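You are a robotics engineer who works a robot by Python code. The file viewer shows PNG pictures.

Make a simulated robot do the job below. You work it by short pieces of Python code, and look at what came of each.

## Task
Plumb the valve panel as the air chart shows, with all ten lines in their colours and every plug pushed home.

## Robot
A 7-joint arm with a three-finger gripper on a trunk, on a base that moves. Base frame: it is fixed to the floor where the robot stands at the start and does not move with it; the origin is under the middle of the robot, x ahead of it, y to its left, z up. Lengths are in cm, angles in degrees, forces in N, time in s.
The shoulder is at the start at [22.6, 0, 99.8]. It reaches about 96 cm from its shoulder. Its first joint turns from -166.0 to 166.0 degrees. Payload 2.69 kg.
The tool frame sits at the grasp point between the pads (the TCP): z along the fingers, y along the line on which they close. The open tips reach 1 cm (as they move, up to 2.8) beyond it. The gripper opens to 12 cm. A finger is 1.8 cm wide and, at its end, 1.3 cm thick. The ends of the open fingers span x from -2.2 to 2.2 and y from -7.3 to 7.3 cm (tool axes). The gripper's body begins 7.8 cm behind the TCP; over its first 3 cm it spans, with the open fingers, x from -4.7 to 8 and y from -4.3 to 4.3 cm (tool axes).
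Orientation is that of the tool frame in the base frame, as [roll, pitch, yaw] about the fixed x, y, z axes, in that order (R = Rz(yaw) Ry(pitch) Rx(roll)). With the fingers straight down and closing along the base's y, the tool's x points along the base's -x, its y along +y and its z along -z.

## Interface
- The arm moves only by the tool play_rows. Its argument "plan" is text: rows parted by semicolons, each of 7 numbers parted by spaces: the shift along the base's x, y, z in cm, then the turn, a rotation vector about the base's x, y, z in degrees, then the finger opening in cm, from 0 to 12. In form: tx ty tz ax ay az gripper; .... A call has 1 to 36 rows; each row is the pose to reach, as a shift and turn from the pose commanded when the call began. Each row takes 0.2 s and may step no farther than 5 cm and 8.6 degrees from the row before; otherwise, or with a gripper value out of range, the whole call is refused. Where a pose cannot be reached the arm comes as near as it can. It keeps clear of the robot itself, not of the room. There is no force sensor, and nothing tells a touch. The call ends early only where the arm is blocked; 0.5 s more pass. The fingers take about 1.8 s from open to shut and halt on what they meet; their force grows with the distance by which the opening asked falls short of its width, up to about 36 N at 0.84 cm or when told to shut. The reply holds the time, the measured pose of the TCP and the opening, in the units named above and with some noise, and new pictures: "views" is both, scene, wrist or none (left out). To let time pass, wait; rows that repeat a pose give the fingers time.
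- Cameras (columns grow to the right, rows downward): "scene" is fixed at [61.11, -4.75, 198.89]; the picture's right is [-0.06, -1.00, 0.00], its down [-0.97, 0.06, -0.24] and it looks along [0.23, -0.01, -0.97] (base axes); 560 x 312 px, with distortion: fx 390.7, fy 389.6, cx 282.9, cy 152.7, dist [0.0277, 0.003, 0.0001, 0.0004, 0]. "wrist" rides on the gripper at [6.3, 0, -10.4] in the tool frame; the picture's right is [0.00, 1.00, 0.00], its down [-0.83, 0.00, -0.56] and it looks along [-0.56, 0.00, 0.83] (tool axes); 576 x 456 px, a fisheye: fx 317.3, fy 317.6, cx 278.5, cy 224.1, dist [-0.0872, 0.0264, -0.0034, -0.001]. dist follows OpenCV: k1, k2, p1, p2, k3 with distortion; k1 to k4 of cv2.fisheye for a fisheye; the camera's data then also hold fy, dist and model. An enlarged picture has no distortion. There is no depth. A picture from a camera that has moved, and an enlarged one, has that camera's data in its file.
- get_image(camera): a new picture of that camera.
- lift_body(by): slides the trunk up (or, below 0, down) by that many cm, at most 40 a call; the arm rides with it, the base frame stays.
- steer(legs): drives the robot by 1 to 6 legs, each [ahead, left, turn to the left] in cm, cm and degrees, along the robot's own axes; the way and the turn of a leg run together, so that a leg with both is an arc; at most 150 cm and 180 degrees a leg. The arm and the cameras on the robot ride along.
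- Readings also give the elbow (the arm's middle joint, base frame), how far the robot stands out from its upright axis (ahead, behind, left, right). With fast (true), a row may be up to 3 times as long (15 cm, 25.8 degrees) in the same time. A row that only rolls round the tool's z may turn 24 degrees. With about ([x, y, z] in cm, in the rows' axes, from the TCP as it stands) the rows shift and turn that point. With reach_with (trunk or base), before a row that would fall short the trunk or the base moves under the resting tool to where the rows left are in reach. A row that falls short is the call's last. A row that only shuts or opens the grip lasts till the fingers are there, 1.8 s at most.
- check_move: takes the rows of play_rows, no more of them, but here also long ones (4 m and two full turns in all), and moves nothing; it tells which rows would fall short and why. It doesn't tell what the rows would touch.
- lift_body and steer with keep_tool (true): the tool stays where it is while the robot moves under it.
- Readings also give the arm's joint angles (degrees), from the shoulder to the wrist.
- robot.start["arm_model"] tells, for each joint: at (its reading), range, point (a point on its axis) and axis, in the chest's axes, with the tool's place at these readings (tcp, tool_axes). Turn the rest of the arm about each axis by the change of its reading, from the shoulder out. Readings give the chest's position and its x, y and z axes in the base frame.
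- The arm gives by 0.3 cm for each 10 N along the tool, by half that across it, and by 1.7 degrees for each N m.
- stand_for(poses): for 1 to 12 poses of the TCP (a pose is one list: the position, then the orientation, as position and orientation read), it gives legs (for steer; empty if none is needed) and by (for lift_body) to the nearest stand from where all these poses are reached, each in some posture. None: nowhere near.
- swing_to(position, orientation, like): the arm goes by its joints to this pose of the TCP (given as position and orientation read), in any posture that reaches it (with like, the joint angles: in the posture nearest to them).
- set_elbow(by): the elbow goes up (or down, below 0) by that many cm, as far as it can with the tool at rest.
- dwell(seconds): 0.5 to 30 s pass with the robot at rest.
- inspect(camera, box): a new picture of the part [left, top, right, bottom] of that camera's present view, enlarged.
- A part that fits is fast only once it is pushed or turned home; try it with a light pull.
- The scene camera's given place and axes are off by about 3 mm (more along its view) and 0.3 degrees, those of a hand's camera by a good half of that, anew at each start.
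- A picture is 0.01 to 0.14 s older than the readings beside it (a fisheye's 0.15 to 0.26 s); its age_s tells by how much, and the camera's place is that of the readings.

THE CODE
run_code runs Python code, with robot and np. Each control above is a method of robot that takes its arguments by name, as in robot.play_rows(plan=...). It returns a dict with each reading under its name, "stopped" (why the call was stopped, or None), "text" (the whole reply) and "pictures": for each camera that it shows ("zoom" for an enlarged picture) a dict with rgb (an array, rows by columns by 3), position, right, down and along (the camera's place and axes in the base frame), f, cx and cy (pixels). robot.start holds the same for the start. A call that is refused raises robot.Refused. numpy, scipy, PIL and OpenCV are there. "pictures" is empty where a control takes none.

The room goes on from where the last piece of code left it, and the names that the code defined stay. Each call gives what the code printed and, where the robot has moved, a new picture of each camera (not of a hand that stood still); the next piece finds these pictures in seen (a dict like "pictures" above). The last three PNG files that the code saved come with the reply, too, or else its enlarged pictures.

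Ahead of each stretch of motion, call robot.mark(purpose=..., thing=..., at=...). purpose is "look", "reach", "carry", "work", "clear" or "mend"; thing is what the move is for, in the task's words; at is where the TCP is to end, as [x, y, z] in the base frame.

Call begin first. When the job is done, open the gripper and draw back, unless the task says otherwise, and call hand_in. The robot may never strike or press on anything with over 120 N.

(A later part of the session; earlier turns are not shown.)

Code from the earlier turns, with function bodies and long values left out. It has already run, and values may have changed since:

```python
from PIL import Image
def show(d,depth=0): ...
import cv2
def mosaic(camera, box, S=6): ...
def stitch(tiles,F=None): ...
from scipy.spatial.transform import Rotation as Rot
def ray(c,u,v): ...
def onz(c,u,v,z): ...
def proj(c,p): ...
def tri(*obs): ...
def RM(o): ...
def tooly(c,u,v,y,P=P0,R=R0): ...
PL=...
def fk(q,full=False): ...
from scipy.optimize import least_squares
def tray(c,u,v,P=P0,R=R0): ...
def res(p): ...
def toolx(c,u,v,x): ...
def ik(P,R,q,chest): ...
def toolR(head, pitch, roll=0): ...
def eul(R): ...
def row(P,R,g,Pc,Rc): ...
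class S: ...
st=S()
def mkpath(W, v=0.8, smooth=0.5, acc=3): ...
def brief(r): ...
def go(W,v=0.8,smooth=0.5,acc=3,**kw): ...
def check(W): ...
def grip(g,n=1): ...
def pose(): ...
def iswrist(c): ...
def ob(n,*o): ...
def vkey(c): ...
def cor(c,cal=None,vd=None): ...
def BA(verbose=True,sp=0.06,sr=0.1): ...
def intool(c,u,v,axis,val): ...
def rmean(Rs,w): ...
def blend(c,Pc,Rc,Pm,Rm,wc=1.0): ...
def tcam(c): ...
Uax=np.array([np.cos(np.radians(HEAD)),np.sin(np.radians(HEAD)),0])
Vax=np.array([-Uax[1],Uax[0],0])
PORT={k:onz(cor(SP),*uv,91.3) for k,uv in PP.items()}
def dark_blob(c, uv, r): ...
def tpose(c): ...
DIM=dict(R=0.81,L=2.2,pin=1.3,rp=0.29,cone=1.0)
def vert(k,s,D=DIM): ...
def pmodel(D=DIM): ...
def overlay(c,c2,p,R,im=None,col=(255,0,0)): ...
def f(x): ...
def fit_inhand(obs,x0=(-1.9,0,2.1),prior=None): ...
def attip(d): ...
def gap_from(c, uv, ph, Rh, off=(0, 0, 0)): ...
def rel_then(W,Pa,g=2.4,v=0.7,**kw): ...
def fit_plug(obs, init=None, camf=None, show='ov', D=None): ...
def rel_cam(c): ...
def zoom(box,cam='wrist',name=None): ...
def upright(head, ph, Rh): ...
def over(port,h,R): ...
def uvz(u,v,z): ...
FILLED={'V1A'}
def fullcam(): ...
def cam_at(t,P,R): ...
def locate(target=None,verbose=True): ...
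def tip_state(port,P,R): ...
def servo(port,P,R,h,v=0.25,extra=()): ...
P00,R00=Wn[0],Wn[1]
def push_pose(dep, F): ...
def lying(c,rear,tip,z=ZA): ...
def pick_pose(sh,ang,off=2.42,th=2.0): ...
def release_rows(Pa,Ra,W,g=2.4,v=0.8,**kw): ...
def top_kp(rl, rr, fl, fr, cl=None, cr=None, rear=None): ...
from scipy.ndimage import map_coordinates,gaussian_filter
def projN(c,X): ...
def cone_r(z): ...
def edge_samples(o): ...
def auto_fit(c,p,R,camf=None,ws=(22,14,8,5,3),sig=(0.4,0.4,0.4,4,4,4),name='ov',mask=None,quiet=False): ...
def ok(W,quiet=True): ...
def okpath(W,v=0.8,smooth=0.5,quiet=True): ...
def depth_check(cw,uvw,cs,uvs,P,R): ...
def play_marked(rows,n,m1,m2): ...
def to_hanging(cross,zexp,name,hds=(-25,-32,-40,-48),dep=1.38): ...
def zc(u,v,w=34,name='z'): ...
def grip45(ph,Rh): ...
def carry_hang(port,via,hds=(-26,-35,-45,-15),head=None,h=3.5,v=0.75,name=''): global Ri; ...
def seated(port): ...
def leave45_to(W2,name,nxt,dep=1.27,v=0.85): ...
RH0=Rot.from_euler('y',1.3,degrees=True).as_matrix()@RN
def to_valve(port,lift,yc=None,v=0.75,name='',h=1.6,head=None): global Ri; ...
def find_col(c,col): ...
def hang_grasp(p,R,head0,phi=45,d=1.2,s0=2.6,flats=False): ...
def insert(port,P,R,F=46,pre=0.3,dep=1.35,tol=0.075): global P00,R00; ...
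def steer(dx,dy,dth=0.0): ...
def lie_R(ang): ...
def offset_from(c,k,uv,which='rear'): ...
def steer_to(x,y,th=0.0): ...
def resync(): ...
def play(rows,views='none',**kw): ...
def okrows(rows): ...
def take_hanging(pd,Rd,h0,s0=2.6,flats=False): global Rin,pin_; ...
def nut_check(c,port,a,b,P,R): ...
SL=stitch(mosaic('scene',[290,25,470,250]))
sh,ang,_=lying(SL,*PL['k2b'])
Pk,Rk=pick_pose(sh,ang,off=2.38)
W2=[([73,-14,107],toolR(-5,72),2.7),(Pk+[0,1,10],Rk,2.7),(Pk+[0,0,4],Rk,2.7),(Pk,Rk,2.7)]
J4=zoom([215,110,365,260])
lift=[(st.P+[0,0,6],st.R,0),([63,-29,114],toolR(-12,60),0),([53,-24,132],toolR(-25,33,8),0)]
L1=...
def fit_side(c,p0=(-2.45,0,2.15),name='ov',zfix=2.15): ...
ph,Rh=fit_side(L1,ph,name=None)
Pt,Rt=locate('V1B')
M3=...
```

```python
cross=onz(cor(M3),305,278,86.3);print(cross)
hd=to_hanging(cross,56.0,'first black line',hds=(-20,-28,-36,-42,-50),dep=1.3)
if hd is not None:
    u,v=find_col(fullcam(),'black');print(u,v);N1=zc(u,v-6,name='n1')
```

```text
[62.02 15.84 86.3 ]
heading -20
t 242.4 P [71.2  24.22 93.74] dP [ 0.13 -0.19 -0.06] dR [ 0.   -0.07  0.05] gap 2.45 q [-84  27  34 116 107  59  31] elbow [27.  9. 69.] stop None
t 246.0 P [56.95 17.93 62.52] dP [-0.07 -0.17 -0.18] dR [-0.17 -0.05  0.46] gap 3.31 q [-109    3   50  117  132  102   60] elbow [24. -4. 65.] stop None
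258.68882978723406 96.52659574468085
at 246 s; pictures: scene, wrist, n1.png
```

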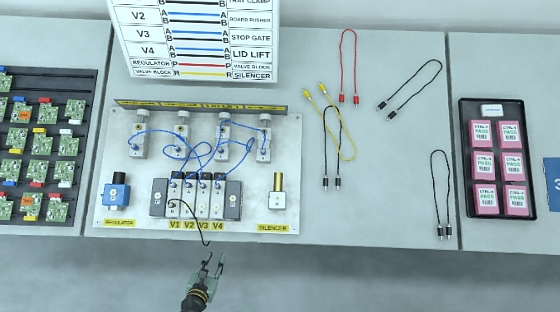

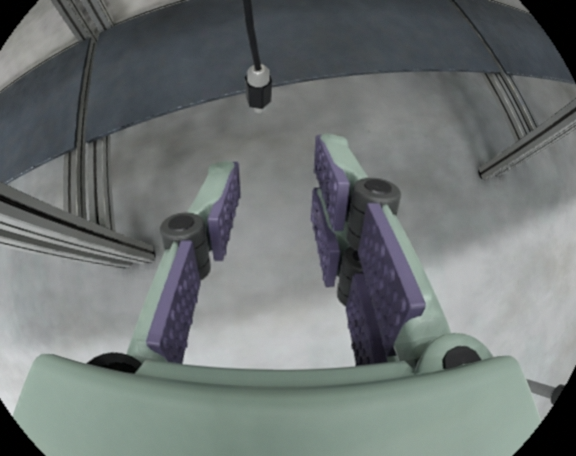

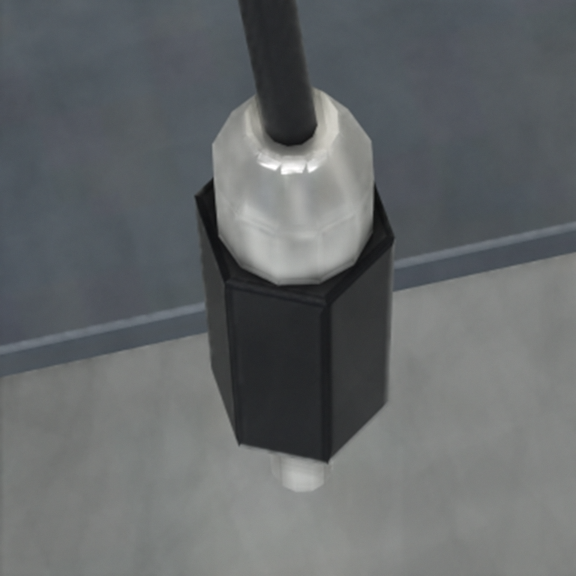

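```python
pd,Rd=fit_plug([(N1,[(0,1,195,196),(1,1,226,282),(2,1,327,298),(3,1,394,238),(0,0,211,362),(1,0,239,444),(2,0,328,462),(3,0,387,401),('rear',290,125)])],camf=rel_cam)
N2=take_hanging(pd,Rd,-20)
```

```text
shoulder [64.96 16.4  58.13] +- [0.03 0.01 0.05] axis [-1.77 -2.02 57.24] +-0.3 res [ 0.  -1.   0.2  0.1 -1.   4.7 -0.9 -2.   1.   2.8  0.5 -1.4 -0.7 -1.4 -0.6 -0.2  1.3 -1.5]
heading -31
every row is in reach
t 248.6 P [63.97 16.61 61.89] dP [ 0.1  -0.24  0.04] dR [-0.08  0.08  0.07] gap 1.6 q [-101   15   56  107  125   93   61] elbow [23.  2. 66.] stop None
at 249 s; pictures: scene, wrist, ov.png, inhand.png
```

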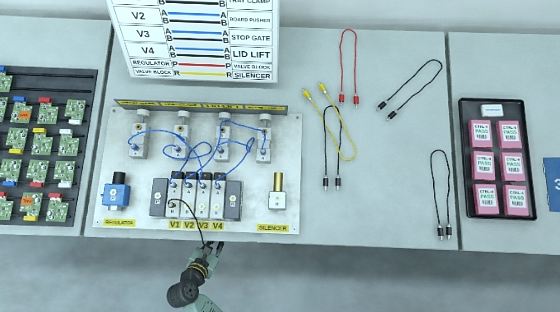

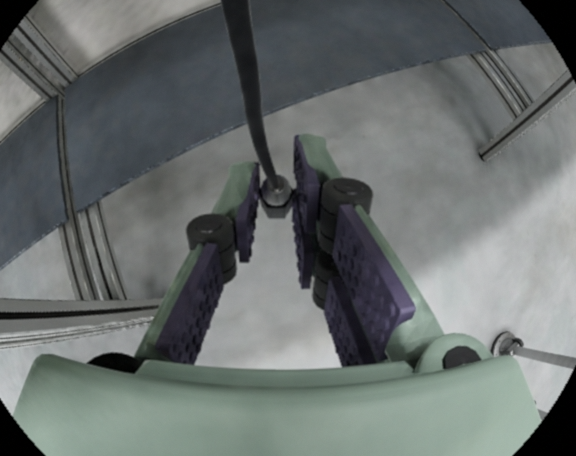

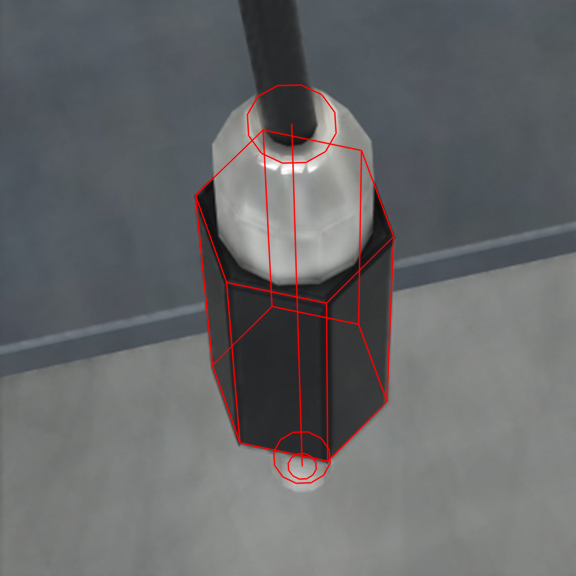

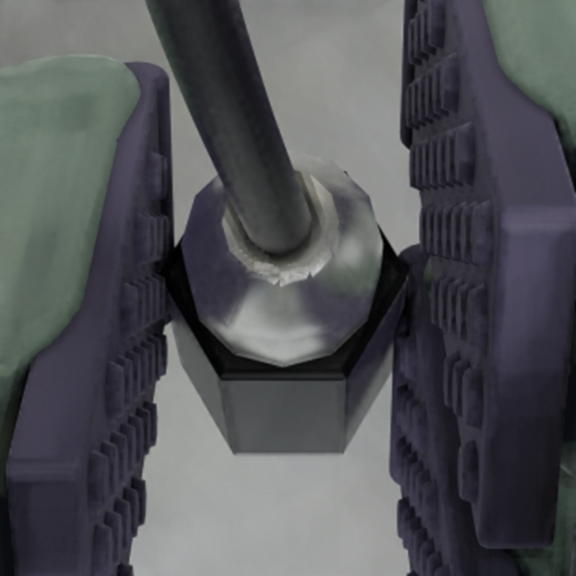

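```python
ph,Rh=fit_plug([(N2,[(0,1,164,276),(1,1,220,379),(2,1,345,378),(3,1,409,274),(0,0,181,362),(1,0,234,454),(2,0,343,453),(3,0,394,361),('rear',282,224)])],camf=tcam,show=None);grip45(ph,Rh)
if carry_hang('TCB',[(0,-3,119),(14,-5.5,114),(16,-3.5,106)],hds=(-26,-33,-40,-48),name='first black line',h=4):
    Pt,Rt=locate('TCB');tip_state('TCB',Pt,Rt)
    O1=zoom([190,120,380,310],name='o1');O2=zoom([247,165,307,225],name='o2');O4=zoom([125,100,255,215],cam='scene',name='o4')
```

```text
shoulder [-1.84  0.04  3.29] +- [0.03 0.   0.04] axis [ 40.63  -0.6  -40.4 ] +-0.2 res [-3.1 -1.1  1.9 -0.5  1.6  0.2 -1.2  0.3  0.5  0.7  0.3 -1.2 -1.1 -0.4  0.8  1.2  0.2  0.8]
s0 2.59 d 1.33  finger corner above shoulder 0.09
every row is in reach
t 255.1 P [ 94.07  22.06 100.21] dP [-0.03 -0.14 -0.09] dR [-0.14 -0.33  0.14] gap 1.6 q [-57  89  57  59 104  72   8] elbow [ 45.  19. 101.] stop None
holes {'SGB': 0.03, 'TCB': 0.0, 'LLB': 0.01} 
 true-cmd [ 0.07 -0.06 -0.1 ] [-0.13 -0.18  0.09]
tip-port [ 0.08 -0.07  3.91] axis [-0.18  0.13]
at 255 s; pictures: scene, wrist, o1.png, o2.png, o4.png
```

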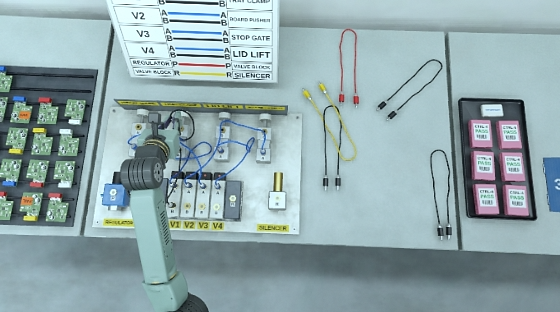

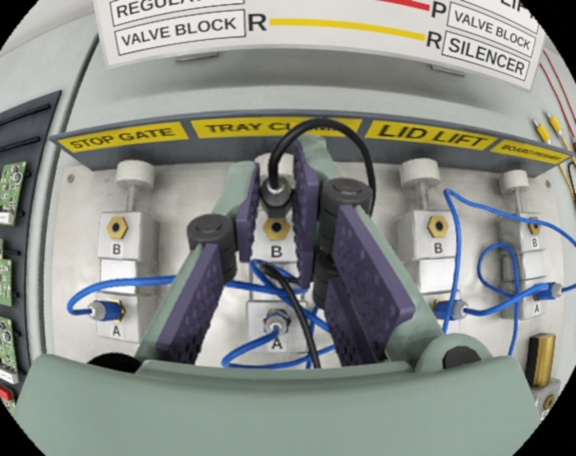

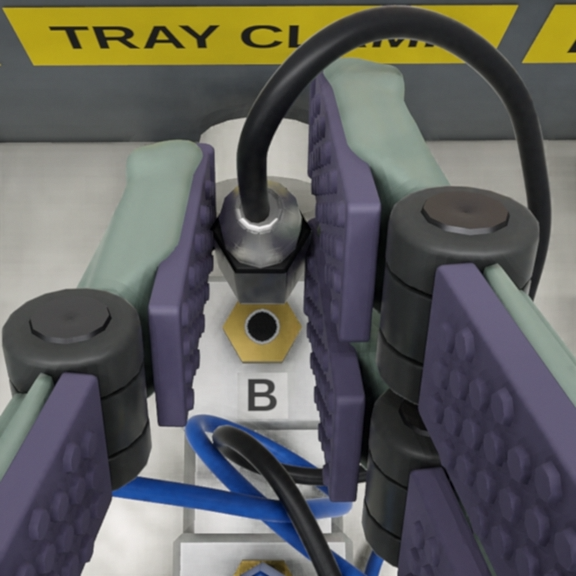

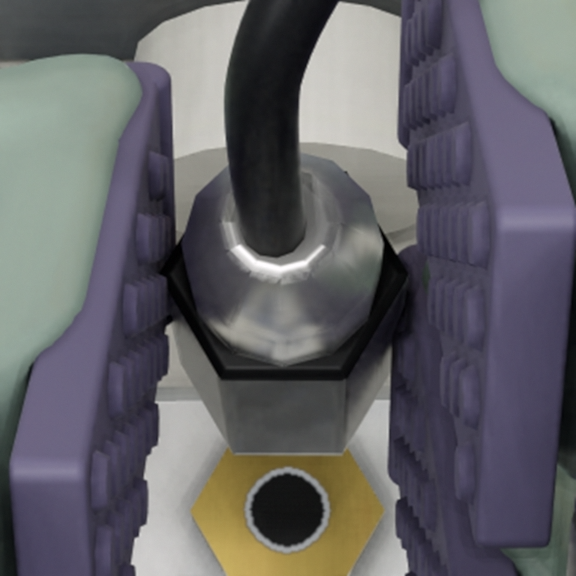

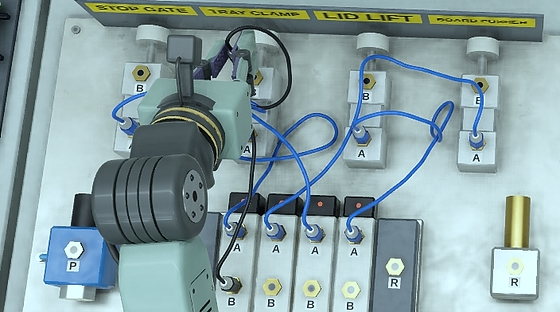

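```python
def lower(port,P,R,h=0.35):
    global Pt,Rt,O2
    robot.mark(purpose='work',thing='push the plug home in '+port,at=[float(x) for x in over(port,-1.33,st.R)])
    go(servo(port,P,R,h),v=0.2,acc=1)
    Pt,Rt=locate(port);tip_state(port,Pt,Rt)
    O2=zoom([237,175,307,255],name='o2')
lower('TCB',Pt,Rt)
```

```text
t 256.4 P [93.97 22.2  96.67] dP [-0.05 -0.08 -0.08] dR [-0.13 -0.23  0.04] gap 1.6 q [-58  85  57  62 106  71   8] elbow [45. 19. 99.] stop None
holes {'SGB': 0.01, 'LLB': 0.01} 
 true-cmd [0.11 0.03 0.09] [-0.06 -0.16  0.14]
tip-port [0.04 0.1  0.53] axis [-0.16  0.06]
at 256 s; pictures: scene, wrist, o2.png
```

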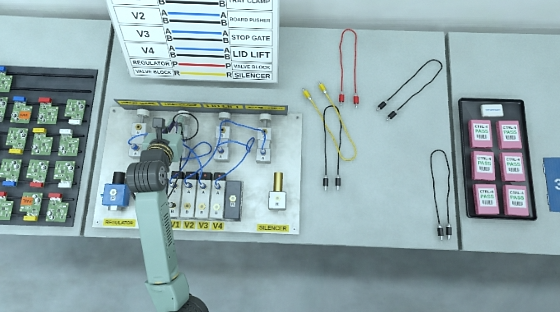

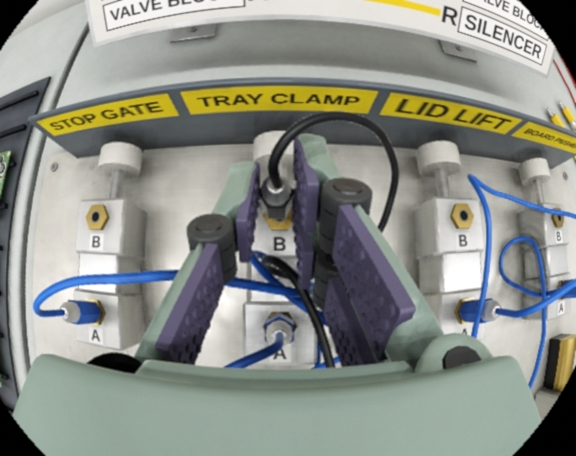

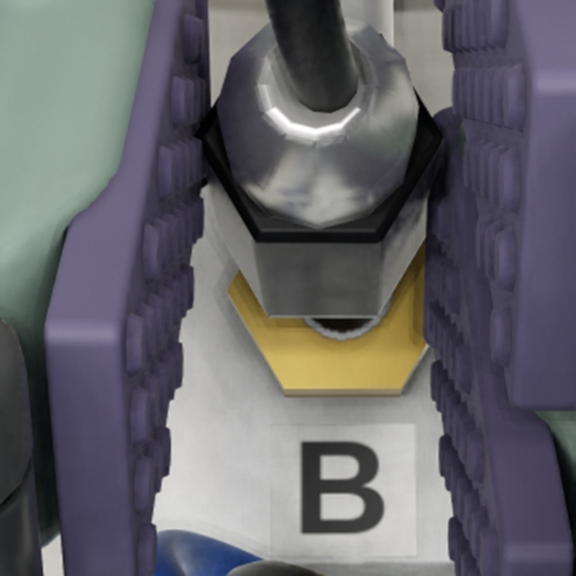

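```python
from scipy.spatial import ConvexHull
def nut_fit(c,port,P,R,name='nut'):
    t=cam_at(tcam(c),P,R);im=c['rgb'].astype(float)
    gold=gaussian_filter((im[...,0]-im[...,2])/(im[...,0]+im[...,2]+20),1.0)
    V=np.array([PORT[port]+0.955*(np.cos(a)*Uax+np.sin(a)*Vax)+[0,0,dz] for dz in(0,-0.35) for a in np.radians(30+60*np.arange(6))])
    h=ConvexHull(projN(t,V)).vertices;S=[];D=[]
    for i,j in zip(h,np.roll(h,-1)):
        if np.linalg.norm(V[i]-V[j])>0.5:
            for s in np.linspace(0.1,0.9,14): S.append(V[i]+s*(V[j]-V[i]));D.append(V[j]-V[i])
    S=np.array(S);D=np.array(D);x=np.zeros(2);cen=projN(t,PORT[port][None])[0]
    # outline of the held plug and the pads, where the nut cannot be seen
    tt=tcam(c);occ=np.zeros(im.shape[:2],np.uint8)
    pv=projN(tt,np.array([ph+Rh@vert(k,s) for k in range(6) for s in(0,1)]));cv2.fillConvexPoly(occ,pv[ConvexHull(pv).vertices].astype(np.int32),1)
    occ|=((im[...,2]>im[...,1]+6)&(im[...,0]>im[...,1]-2)&(im.max(2)<150)).astype(np.uint8);occ=cv2.dilate(cv2.morphologyEx(occ,cv2.MORPH_OPEN,np.ones((5,5),np.uint8)),np.ones((9,9),np.uint8))
    for w in(22,10,5):
        U=projN(t,S+[*x,0]);T_=projN(t,S+[*x,0]+0.01*D)-U;T_/=np.linalg.norm(T_,axis=1)[:,None];N=np.c_[-T_[:,1],T_[:,0]];N*=np.sign(((U-cen)*N).sum(1))[:,None]
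        ss=np.arange(-w,w+.01,0.5);sm=lambda A,o:map_coordinates(A,[U[:,1:]+(ss+o)*N[:,1:],U[:,:1]+(ss+o)*N[:,:1]],order=1,mode='nearest')
        G=sm(gold,-2)-sm(gold,2);j=G.argmax(1);i=np.arange(len(j));Y=U+ss[j][:,None]*N
        wt=(G[i,j]>0.08)&(sm(occ.astype(float),3)[i,j]<0.3)&(sm(gold,6)[i,j]<0.1)
        f=lambda x:np.r_[wt*((projN(t,S+[*x,0])-Y)*N).sum(1),x/0.3]
        s=least_squares(f,x,loss='cauchy',f_scale=max(1.5,w/5));x=s.x
    inl=wt&(abs(s.fun[:-2])<2.5);A=N[inl].T@N[inl];good=inl.sum()>=10 and np.linalg.eigvalsh(A)[0]>2.5
    print('nut offset',x,'points',int(inl.sum()),'good',good)
    o=c['rgb'].copy()
    for y,k in zip(Y,inl):
        if k: cv2.circle(o,tuple(np.round(y).astype(int)),1,(0,255,0),-1)
    tp=ph+Rh@[0,0,-DIM['pin']];tw=P+R@tp;tw[2]=PORT[port][2]
    cv2.circle(o,tuple(projN(t,(PORT[port]+[*x,0])[None])[0].astype(int)),5,(0,255,0),1);cv2.circle(o,tuple(projN(t,tw[None])[0].astype(int)),2,(255,0,0),-1)
    Image.fromarray(o).save(name+'.png')
    return np.r_[x,0] if good else None
def locate45(port):
    global O2
    P,R=locate(port);O2=zoom([237,175,307,255]);e=nut_fit(O2,port,P,R)
    if e is not None: P=P-e
    tip_state(port,P,R);return P,R
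def insert(port,P,R,F=46,pre=0.35,dep=1.35,tol=0.075,loc=None):
    global P00,R00
    robot.mark(purpose='work',thing='push the plug home in '+port,at=[float(x) for x in over(port,-1.33,st.R)])
    for i in range(3):
        t=P+R@(ph+Rh@[0,0,-DIM['pin']])-PORT[port]
        if t[2]<0.8 and np.hypot(*t[:2])<(tol if i==0 else 0.09 if i==1 else 0.12): break
        if i==2: print('not lined up');return False
        go(servo(port,P,R,pre),v=0.2,acc=1)
        if loc: P,R=loc(port)
        else: P,R=locate(port,verbose=True);tip_state(port,P,R)
    off=P-st.P
    W=servo(port,P,R,0.0);P00,R00=W[0][0],W[0][1]
    r=play([push_pose(0,0),push_pose(0.3,1),push_pose(0.6,8)])
    c=fullcam();Pm=(np.array(r['position'])+c['Pg'])/2
    d=(P00[2]+off[2])-Pm[2]
    print('depth by readings %.2f'%d)
    if d<0.25: print('NOT IN');return False
    play([push_pose(0.78,16),push_pose(0.95,24),push_pose(1.15,32),push_pose(dep,F-4),push_pose(dep,F)])
    FILLED.add(port);return True
print(nut_check(O2,'TCB',(286,390),(401,389),Pt,Rt))
e=nut_fit(O2,'TCB',Pt,Rt,name='nut0')
if e is not None:
    if insert('TCB',Pt-e,Rt,loc=locate45,F=44): seated('TCB')
    O3=zoom([237,175,307,255],name='o3')
```

```text
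edge length 0.93 port as seen - port [-0.01 -0.04  0.  ]
[-0.01 -0.04  0.  ]
nut offset [ 0.03 -0.03] points 20 good True
t 256.9 P [94.05 22.13 96.68] dP [ 0.04 -0.01  0.12] dR [-0.13 -0.23  0.04] gap 1.6 q [-58  85  57  63 106  71   7] elbow [45. 19. 99.] stop None
holes {'SGB': 0.0, 'LLB': 0.01} 
 true-cmd [0.13 0.06 0.03] [-0.05 -0.14  0.12]
nut offset [ 0.03 -0.03] points 21 good True
tip-port [0.02 0.03 0.29] axis [-0.14  0.05]
t 258.1 P [93.99 22.01 95.8 ] dP [-0.06 -0.1   0.3 ] dR [ 0.22 -0.31  0.39] gap 1.6 q [-59  84  58  63 107  70   7] elbow [44. 20. 98.] stop None
depth by readings 0.47
t 259.2 P [94.06 22.11 95.  ] dP [-0.25  0.03  1.06] dR [ 0.16 -0.85  0.29] gap 1.6 q [-59  84  58  63 107  70   8] elbow [44. 19. 98.] stop None
holes {'SGB': 0.01, 'LLB': 0.01} 
 true-cmd [-0.2   0.07  1.1 ] [ 0.13 -0.59  0.2 ]
tip-port [-0.01 -0.03 -1.27] axis [ 0.19 -0.22]
shoulder in tool if seated [-1.88  0.    3.34] fit [-1.84  0.04  3.29]
at 259 s; pictures: scene, wrist, nut0.png, nut.png, o3.png
```

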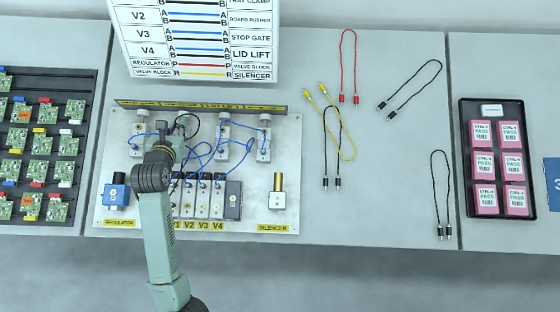

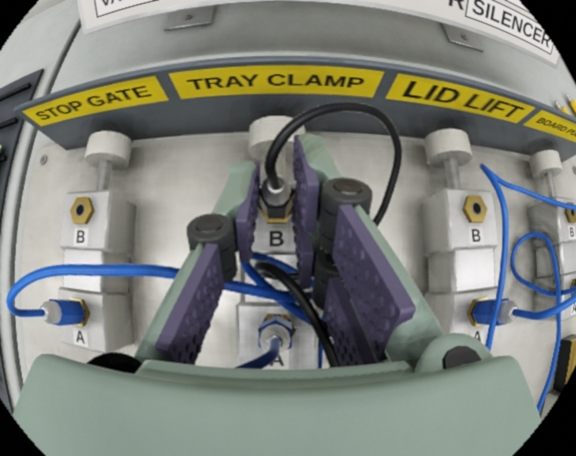

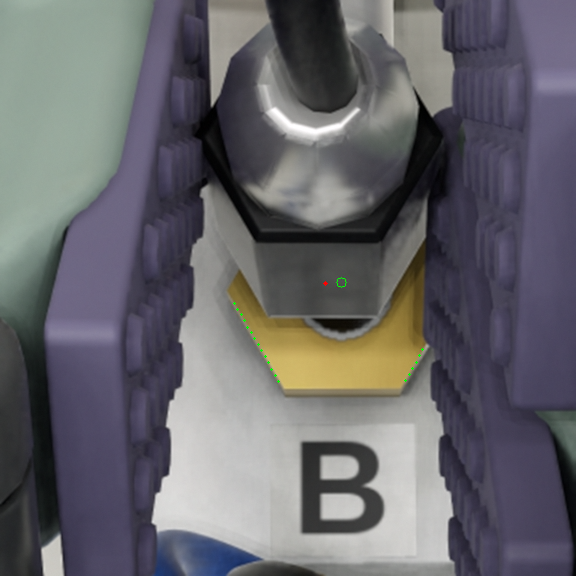

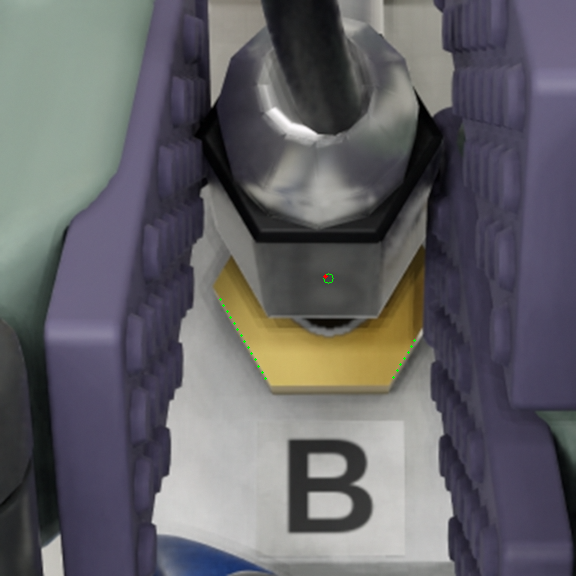

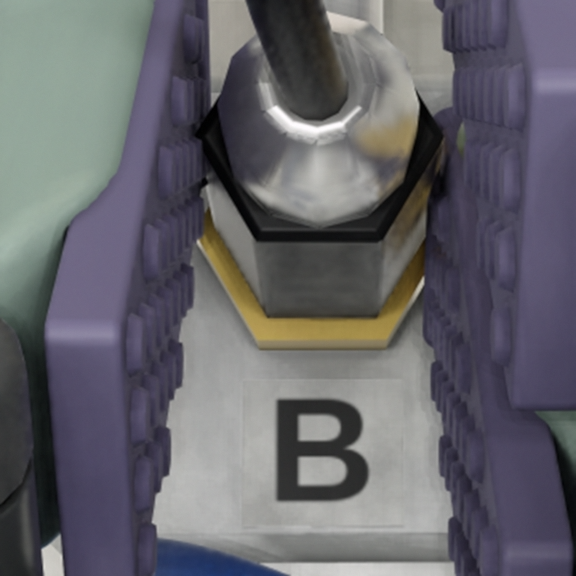

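```python
SL=stitch(mosaic('scene',[290,25,470,250]));Image.fromarray(SL['rgb']).save('lines.png')
```

```text
at 259 s; pictures: lines.png
```

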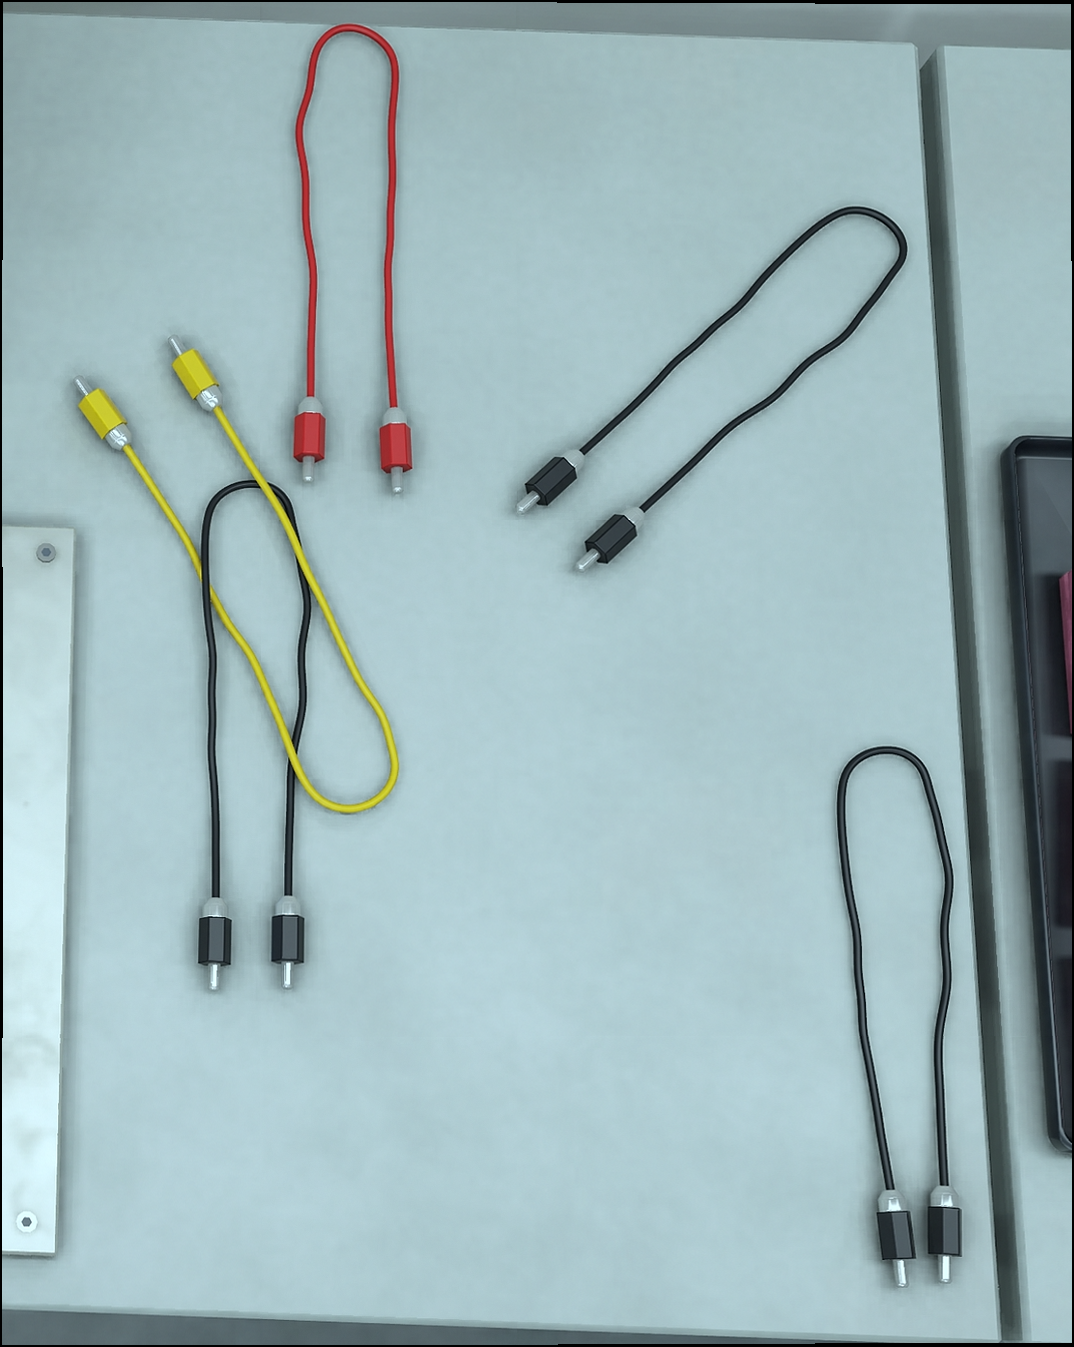

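```python
sh,ang,_=lying(SL,*PL['k1a']);Pk,Rk=pick_pose(sh,ang,off=2.38);Pk=Pk-0.12*Rk[:,1];print(Pk,ang)
W2=[([81,-2,109],toolR(-6,72),2.7),(Pk+[0,1,11],Rk,2.3),(Pk+[0,0,4],Rk,2.3),(Pk,Rk,2.3)]
if leave45_to(W2,'first black line, plug in TRAY CLAMP B','second black line, first plug',dep=1.27,v=0.8):
    J3=zoom([215,110,365,260],name='j3');_=auto_fit(J3,[-2.5,0,2.35],RH0,name=None)
    J5=zoom([120,100,290,215],cam='scene',name='j5')
```

```text
[ 79.12 -18.75  88.9 ] 172.5718077555306
every row is in reach
t 260.2 P [93.93 21.98 95.04] dP [-0.06 -0.14  0.04] dR [ 0.24 -0.08  0.29] gap 2.35 q [-59  84  58  64 107  70   7] elbow [44. 19. 98.] stop None
t 264.7 P [ 79.09 -18.64  88.96] dP [-0.03  0.11  0.06] dR [-0.01 -0.1   0.13] gap 2.29 q [-33 101  84  82  79  98 -43] elbow [ 54.   6. 107.] stop None
fit [-2.6   0.17  2.4 ] axis [57.28 -1.01  1.03] n 107 inl 106 med 0.24
at 265 s; pictures: scene, wrist, j3.png, j5.png
```

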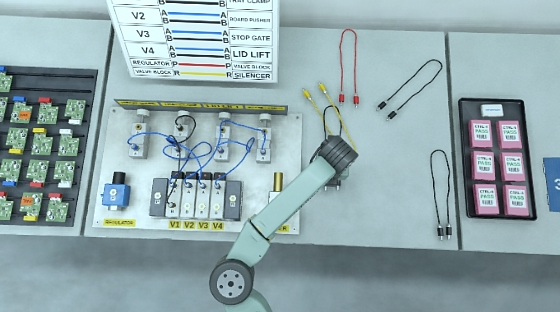

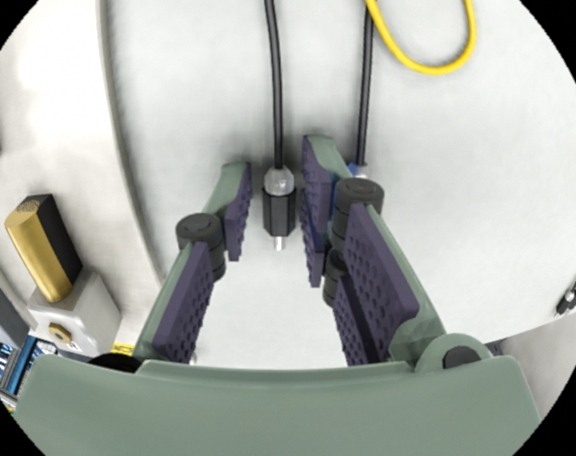

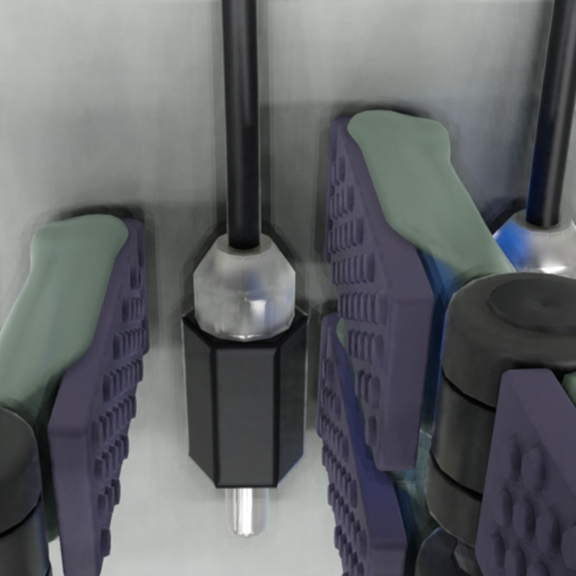

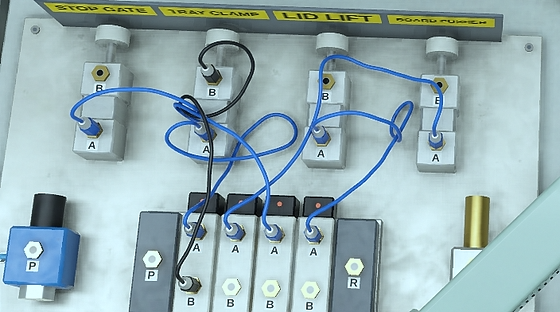

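```python
grip(0.0)
J4=zoom([215,110,365,260]);ph,Rh=fit_side(J4,name=None)
robot.mark(purpose='carry',thing='second black line, first plug to V2 B',at=[70.7,20.4,93.8])
W=[(st.P+[0,0,6],st.R,0),([77,-20,114],toolR(-10,62),0),([73,-22,137],toolR(-15,30,8),0)]
if okpath(W,0.6,quiet=False): go(W,v=0.6)
```

```text
t 265.4 P [ 79.07 -18.67  88.91] dP [-0.05  0.08  0.01] dR [-0.    0.    0.23] gap 1.61 q [-33 100  84  82  79  98 -43] elbow [ 54.   7. 108.] stop None
fit [-2.48  0.02  2.21] axis [57.3  -0.12  0.15] n 109 inl 109 med 0.26
side fit [-2.43  0.02  2.14] [57.3  -0.12 -0.47]
every row is in reach
t 270.0 P [ 72.92 -22.06 136.93] dP [-0.08 -0.06 -0.07] dR [-0.14 -0.09  0.17] gap 1.61 q [-38 122  38  86 101  96 -33] elbow [ 47.   6. 122.] stop None
at 270 s; pictures: scene, wrist, 685_zoom.png
```

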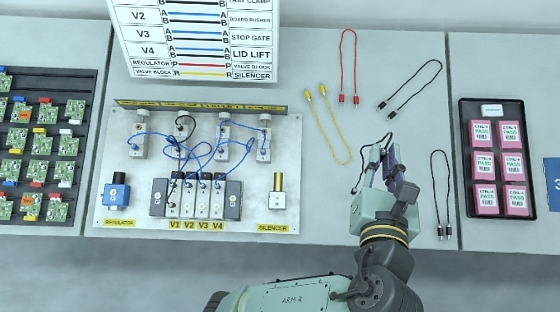

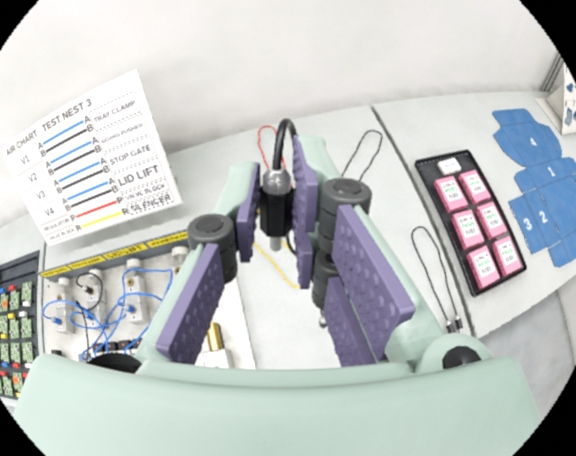

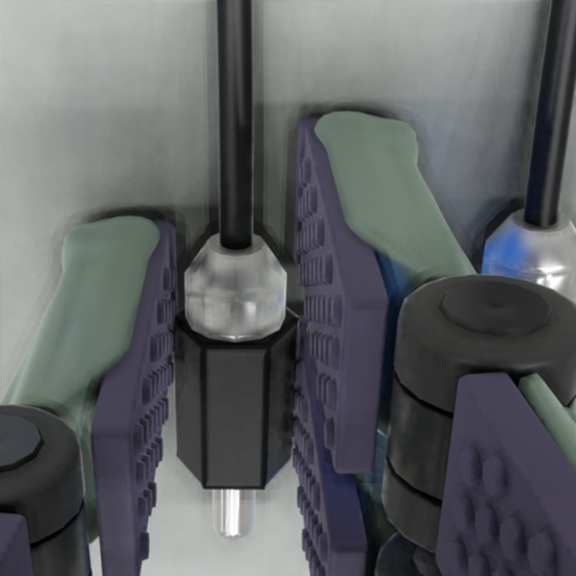

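```python
if to_valve('V2B',[([57,-12,135],toolR(-18,28,12),0)],name='second black line',v=0.65,yc=7):
    L1=zoom([215,110,365,290],name='l1');L2=zoom([155,150,265,255],cam='scene',name='l2')
    ph,Rh=fit_side(L1,ph,name=None)
```

```text
every row is in reach
t 280.2 P [70.68 20.46 96.73] dP [-0.01  0.    0.01] dR [-0.25 -0.17  0.25] gap 1.61 q [-83  28  34 123 113  62  23] elbow [27. 10. 70.] stop None
fit [-2.51 -0.    2.21] axis [57.27  0.75  1.76] n 110 inl 110 med 0.07
side fit [-2.44 -0.    2.13] [57.3   0.75  0.1 ]
at 281 s; pictures: scene, wrist, l1.png, l2.png
```

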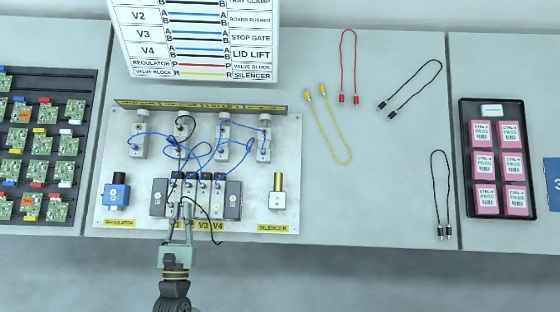

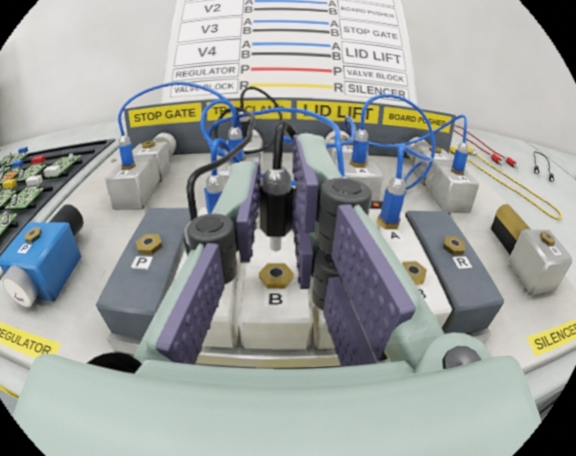

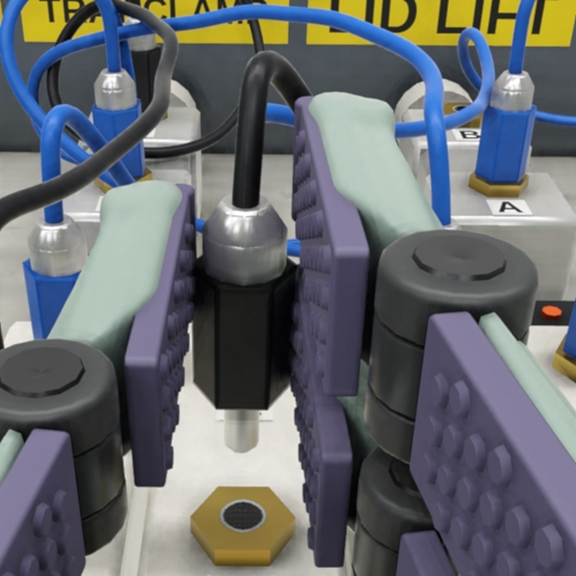

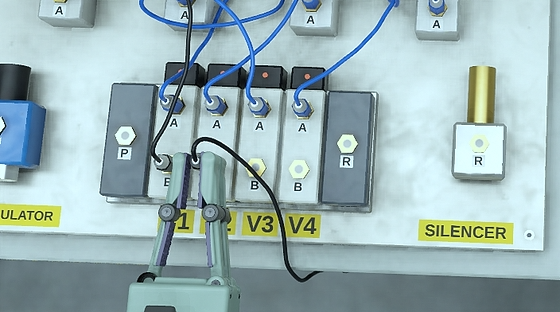

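```python
Pt,Rt=locate('V2B');tip_state('V2B',Pt,Rt)
if insert('V2B',Pt,Rt,F=44):
    M3=zoom([155,165,265,255],cam='scene',name='m3');M1=zoom([235,195,320,290],name='m1')
```

```text
holes {'SGB': 0.01, 'REG': 0.02, 'P': 0.03, 'V2B': 0.0, 'V4B': 0.01, 'R': 0.02, 'SIL': 0.02} 
 true-cmd [-0.05  0.    0.01] [-0.16  0.05  0.22]
tip-port [-0.07  0.04  1.6 ] axis [ 0.53 -0.76]
t 282.5 P [70.73 20.45 95.31] dP [ 0.01 -0.01 -0.14] dR [0.2  0.03 0.35] gap 1.61 q [-83  25  34 123 113  61  25] elbow [27.  8. 69.] stop None
holes {'SGB': 0.04, 'LLB': 0.1, 'P': 0.02, 'V2B': 0.0, 'V4B': 0.02, 'R': 0.05} 
 true-cmd [-0.03  0.01 -0.08] [-0.08 -0.15  0.28]
tip-port [0.03 0.01 0.26] axis [-0.2  -0.08]
t 283.5 P [70.65 20.35 94.35] dP [-0.04 -0.1  -0.12] dR [ 0.07 -0.56  0.45] gap 1.61 q [-83  24  34 123 113  60  27] elbow [27.  7. 68.] stop None
depth by readings 0.69
t 285.0 P [70.67 20.53 93.76] dP [-0.02  0.08  0.58] dR [ 0.03 -1.21  0.25] gap 1.61 q [-83  23  34 122 112  61  28] elbow [27.  7. 68.] stop None
at 285 s; pictures: scene, wrist, m3.png, m1.png
```

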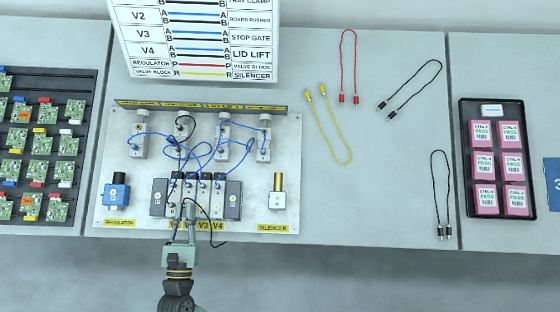

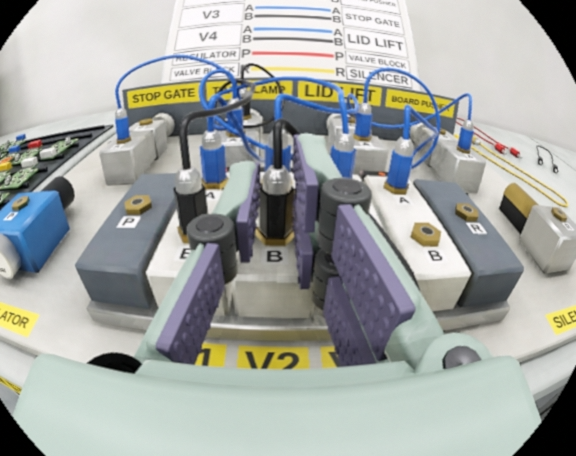

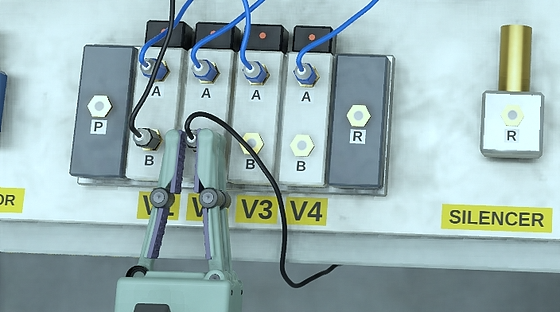

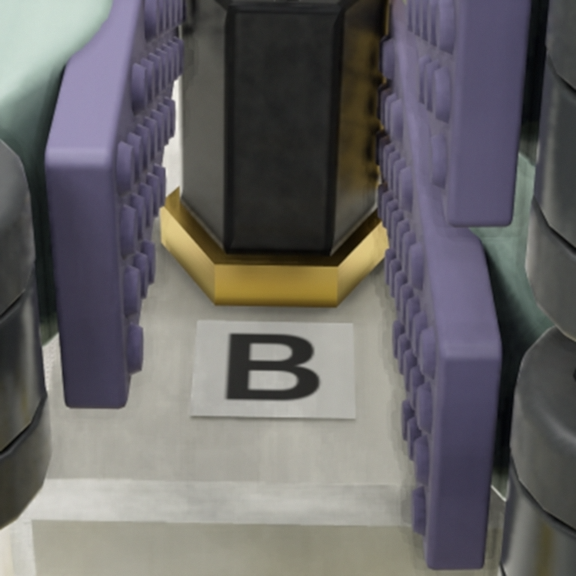

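```python
cross=onz(cor(M3),298,284,86.3);cross[0]+=1.2;print(cross)
hd=to_hanging(cross,57.5,'second black line',hds=(-24,-30,-36,-42,-50),dep=1.35)
if hd is not None:
    u,v=find_col(fullcam(),'black');print(u,v);N1=zc(u,v-6,name='n1')
```

```text
[62.61 13.64 86.3 ]
heading -24
t 286.0 P [70.95 20.46 93.9 ] dP [0.26 0.01 0.06] dR [ 0.05 -0.18  0.25] gap 2.42 q [-83  23  34 122 112  60  28] elbow [27.  7. 68.] stop None
t 289.8 P [57.92 16.22 64.23] dP [ 0.14 -0.1   0.03] dR [ 0.05 -0.24  0.14] gap 3.43 q [-106    5   49  119  130  104   59] elbow [24. -4. 64.] stop None
299.7167832167832 126.7027972027972
at 290 s; pictures: scene, wrist, n1.png
```

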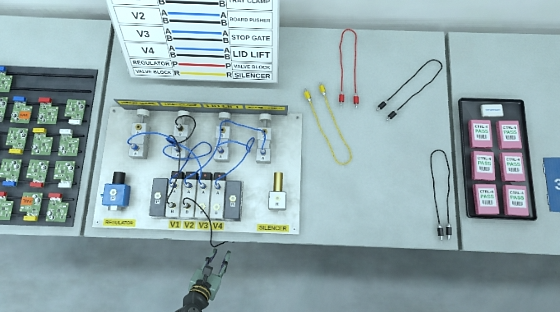

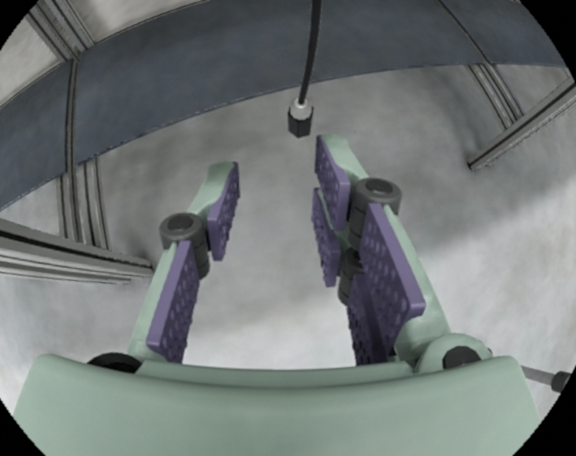

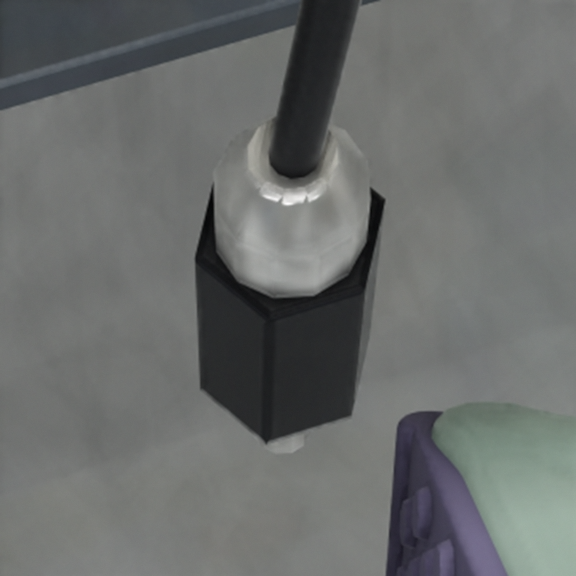

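```python
pd,Rd=fit_plug([(N1,[(0,1,195,259),(1,1,269,318),(2,1,363,290),(3,1,385,199),(0,0,200,388),(1,0,266,442),(2,0,351,416),('rear',295,156)])],camf=rel_cam,show=None)
N2=take_hanging(pd,Rd,-24)
```

```text
shoulder [63.32 12.23 58.27] +- [0.03 0.02 0.07] axis [-0.13  3.45 57.2 ] +-0.3 res [ 0.7 -1.   0.2  1.   1.4 -0.7 -0.1  0.2  0.5 -0.4 -0.3  0.4 -0.9  0.2 -1.5  0.3]
heading -37
every row is in reach
t 292.6 P [62.44 13.03 61.87] dP [ 0.04 -0.1  -0.09] dR [0.03 0.23 0.07] gap 1.39 q [-100   13   54  108  121  100   61] elbow [24.  1. 66.] stop None
at 293 s; pictures: scene, wrist, inhand.png
```

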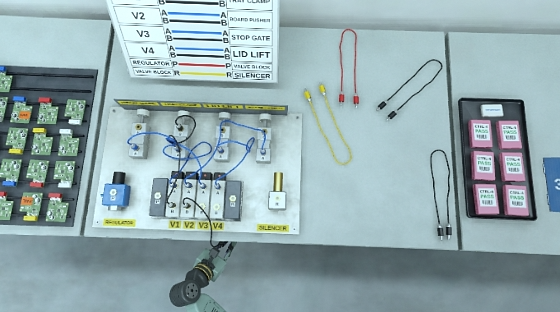

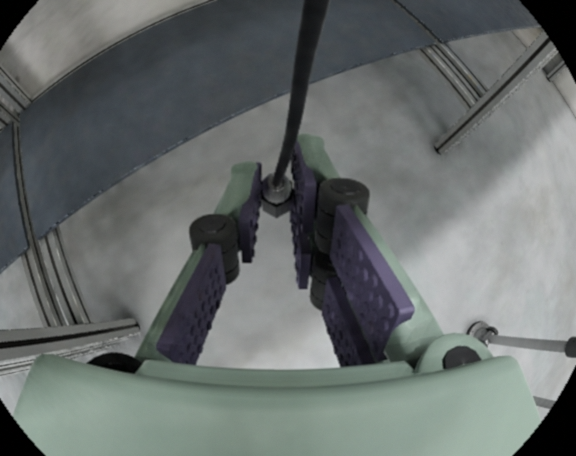

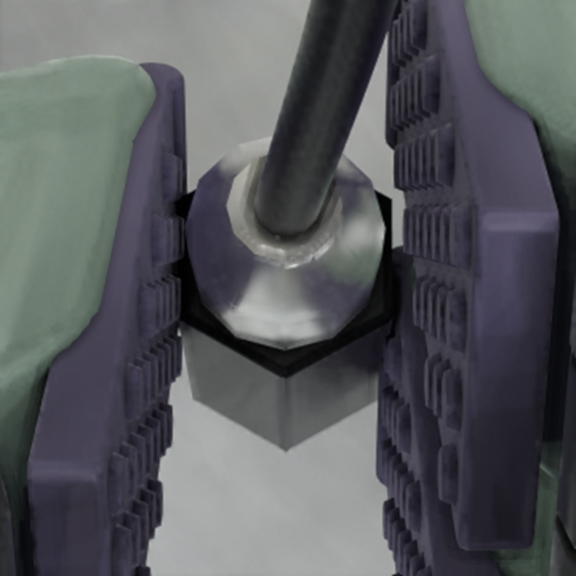

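```python
ph,Rh=fit_plug([(N2,[(1,1,180,318),(2,1,286,376),(3,1,392,319),(4,1,392,198),(0,1,180,200),(1,0,193,398),(2,0,286,451),(3,0,378,399),('rear',286,209)])],camf=tcam,show=None);grip45(ph,Rh)
if carry_hang('BPB',[(0,-6,119),(13,-16,115),(16,-22,110)],hds=(-33,-40,-48,-26),name='second black line',h=8):
    Pt,Rt=locate('BPB');tip_state('BPB',Pt,Rt)
    O1=zoom([170,120,390,340],name='o1');O4=zoom([180,100,300,215],cam='scene',name='o4')
```

```text
shoulder [-1.79  0.02  3.44] +- [0.02 0.   0.04] axis [ 40.48   0.14 -40.55] +-0.2 res [-0.8 -0.4  0.1  1.5  0.8 -1.4 -0.5  1.8  0.2 -0.3  0.4  0.5 -0.2 -0.5 -0.1 -0.6  0.1 -0.8]
s0 2.53 d 1.15  finger corner above shoulder 0.16
every row is in reach
t 299.0 P [ 91.74  -1.65 104.37] dP [ 0.13  0.05 -0.  ] dR [-0.13  0.16  0.03] gap 1.39 q [-52  94  63  87 110  78 -29] elbow [ 48.  16. 104.] stop None
holes {'LLB': 0.01, 'BPB': 0.0} 
 true-cmd [0.14 0.02 0.11] [-0.03  0.08  0.05]
tip-port [0.14 0.02 8.11] axis [0.08 0.03]
at 299 s; pictures: scene, wrist, o1.png, o4.png
```

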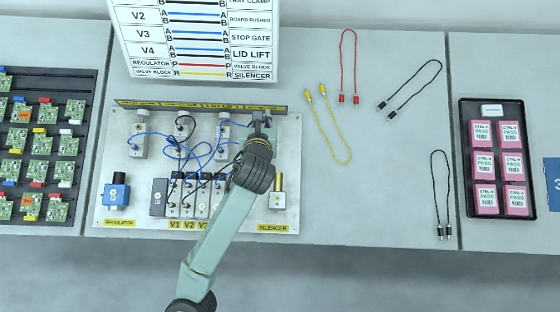

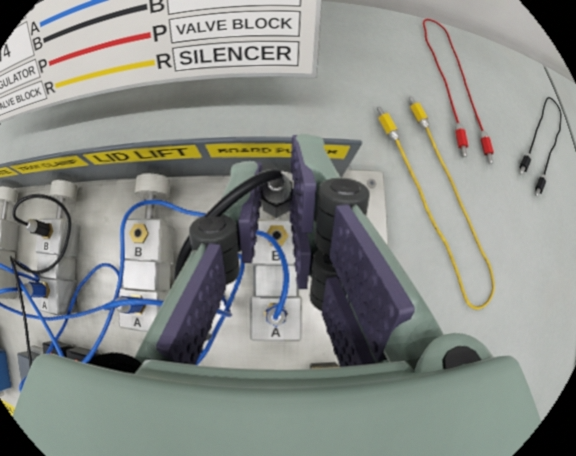

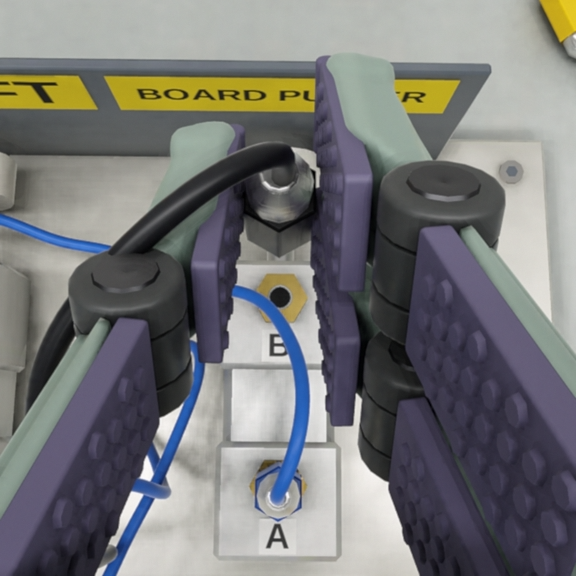

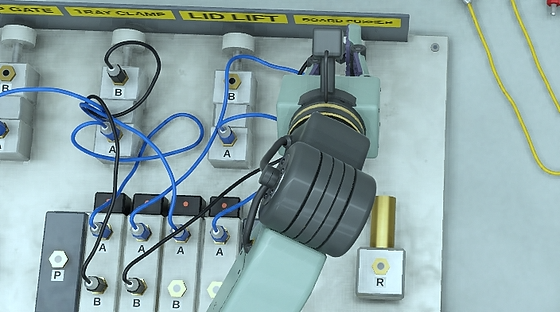

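```python
robot.mark(purpose='work',thing='push the plug home in BOARD PUSHER B',at=[float(x) for x in over('BPB',-1.33,st.R)])
W=servo('BPB',Pt,Rt,5.5,extra=(1.8,0.4));o=0.7*Uax-0.5*Vax
W=[(W[0][0]+o,*W[0][1:]),(W[1][0]+o,*W[1][1:]),W[2]]
go(W,v=0.25,smooth=0.1,acc=1)
Pt,Rt=locate45('BPB');O1=zoom([170,120,390,340],name='o1')
```

```text
t 301.0 P [91.49 -1.72 96.54] dP [ 0.02 -0.   -0.12] dR [-0.13  0.16  0.03] gap 1.39 q [-55  87  68  93 115  74 -32] elbow [ 47.  18. 100.] stop None
holes {'LLB': 0.01} 
 true-cmd [ 0.16  0.05 -0.07] [-0.02  0.09 -0.  ]
nut offset [ 0.03 -0.03] points 10 good True
tip-port [-0.01  0.06  0.22] axis [0.09 0.02]
at 301 s; pictures: scene, wrist, nut.png, o1.png
```

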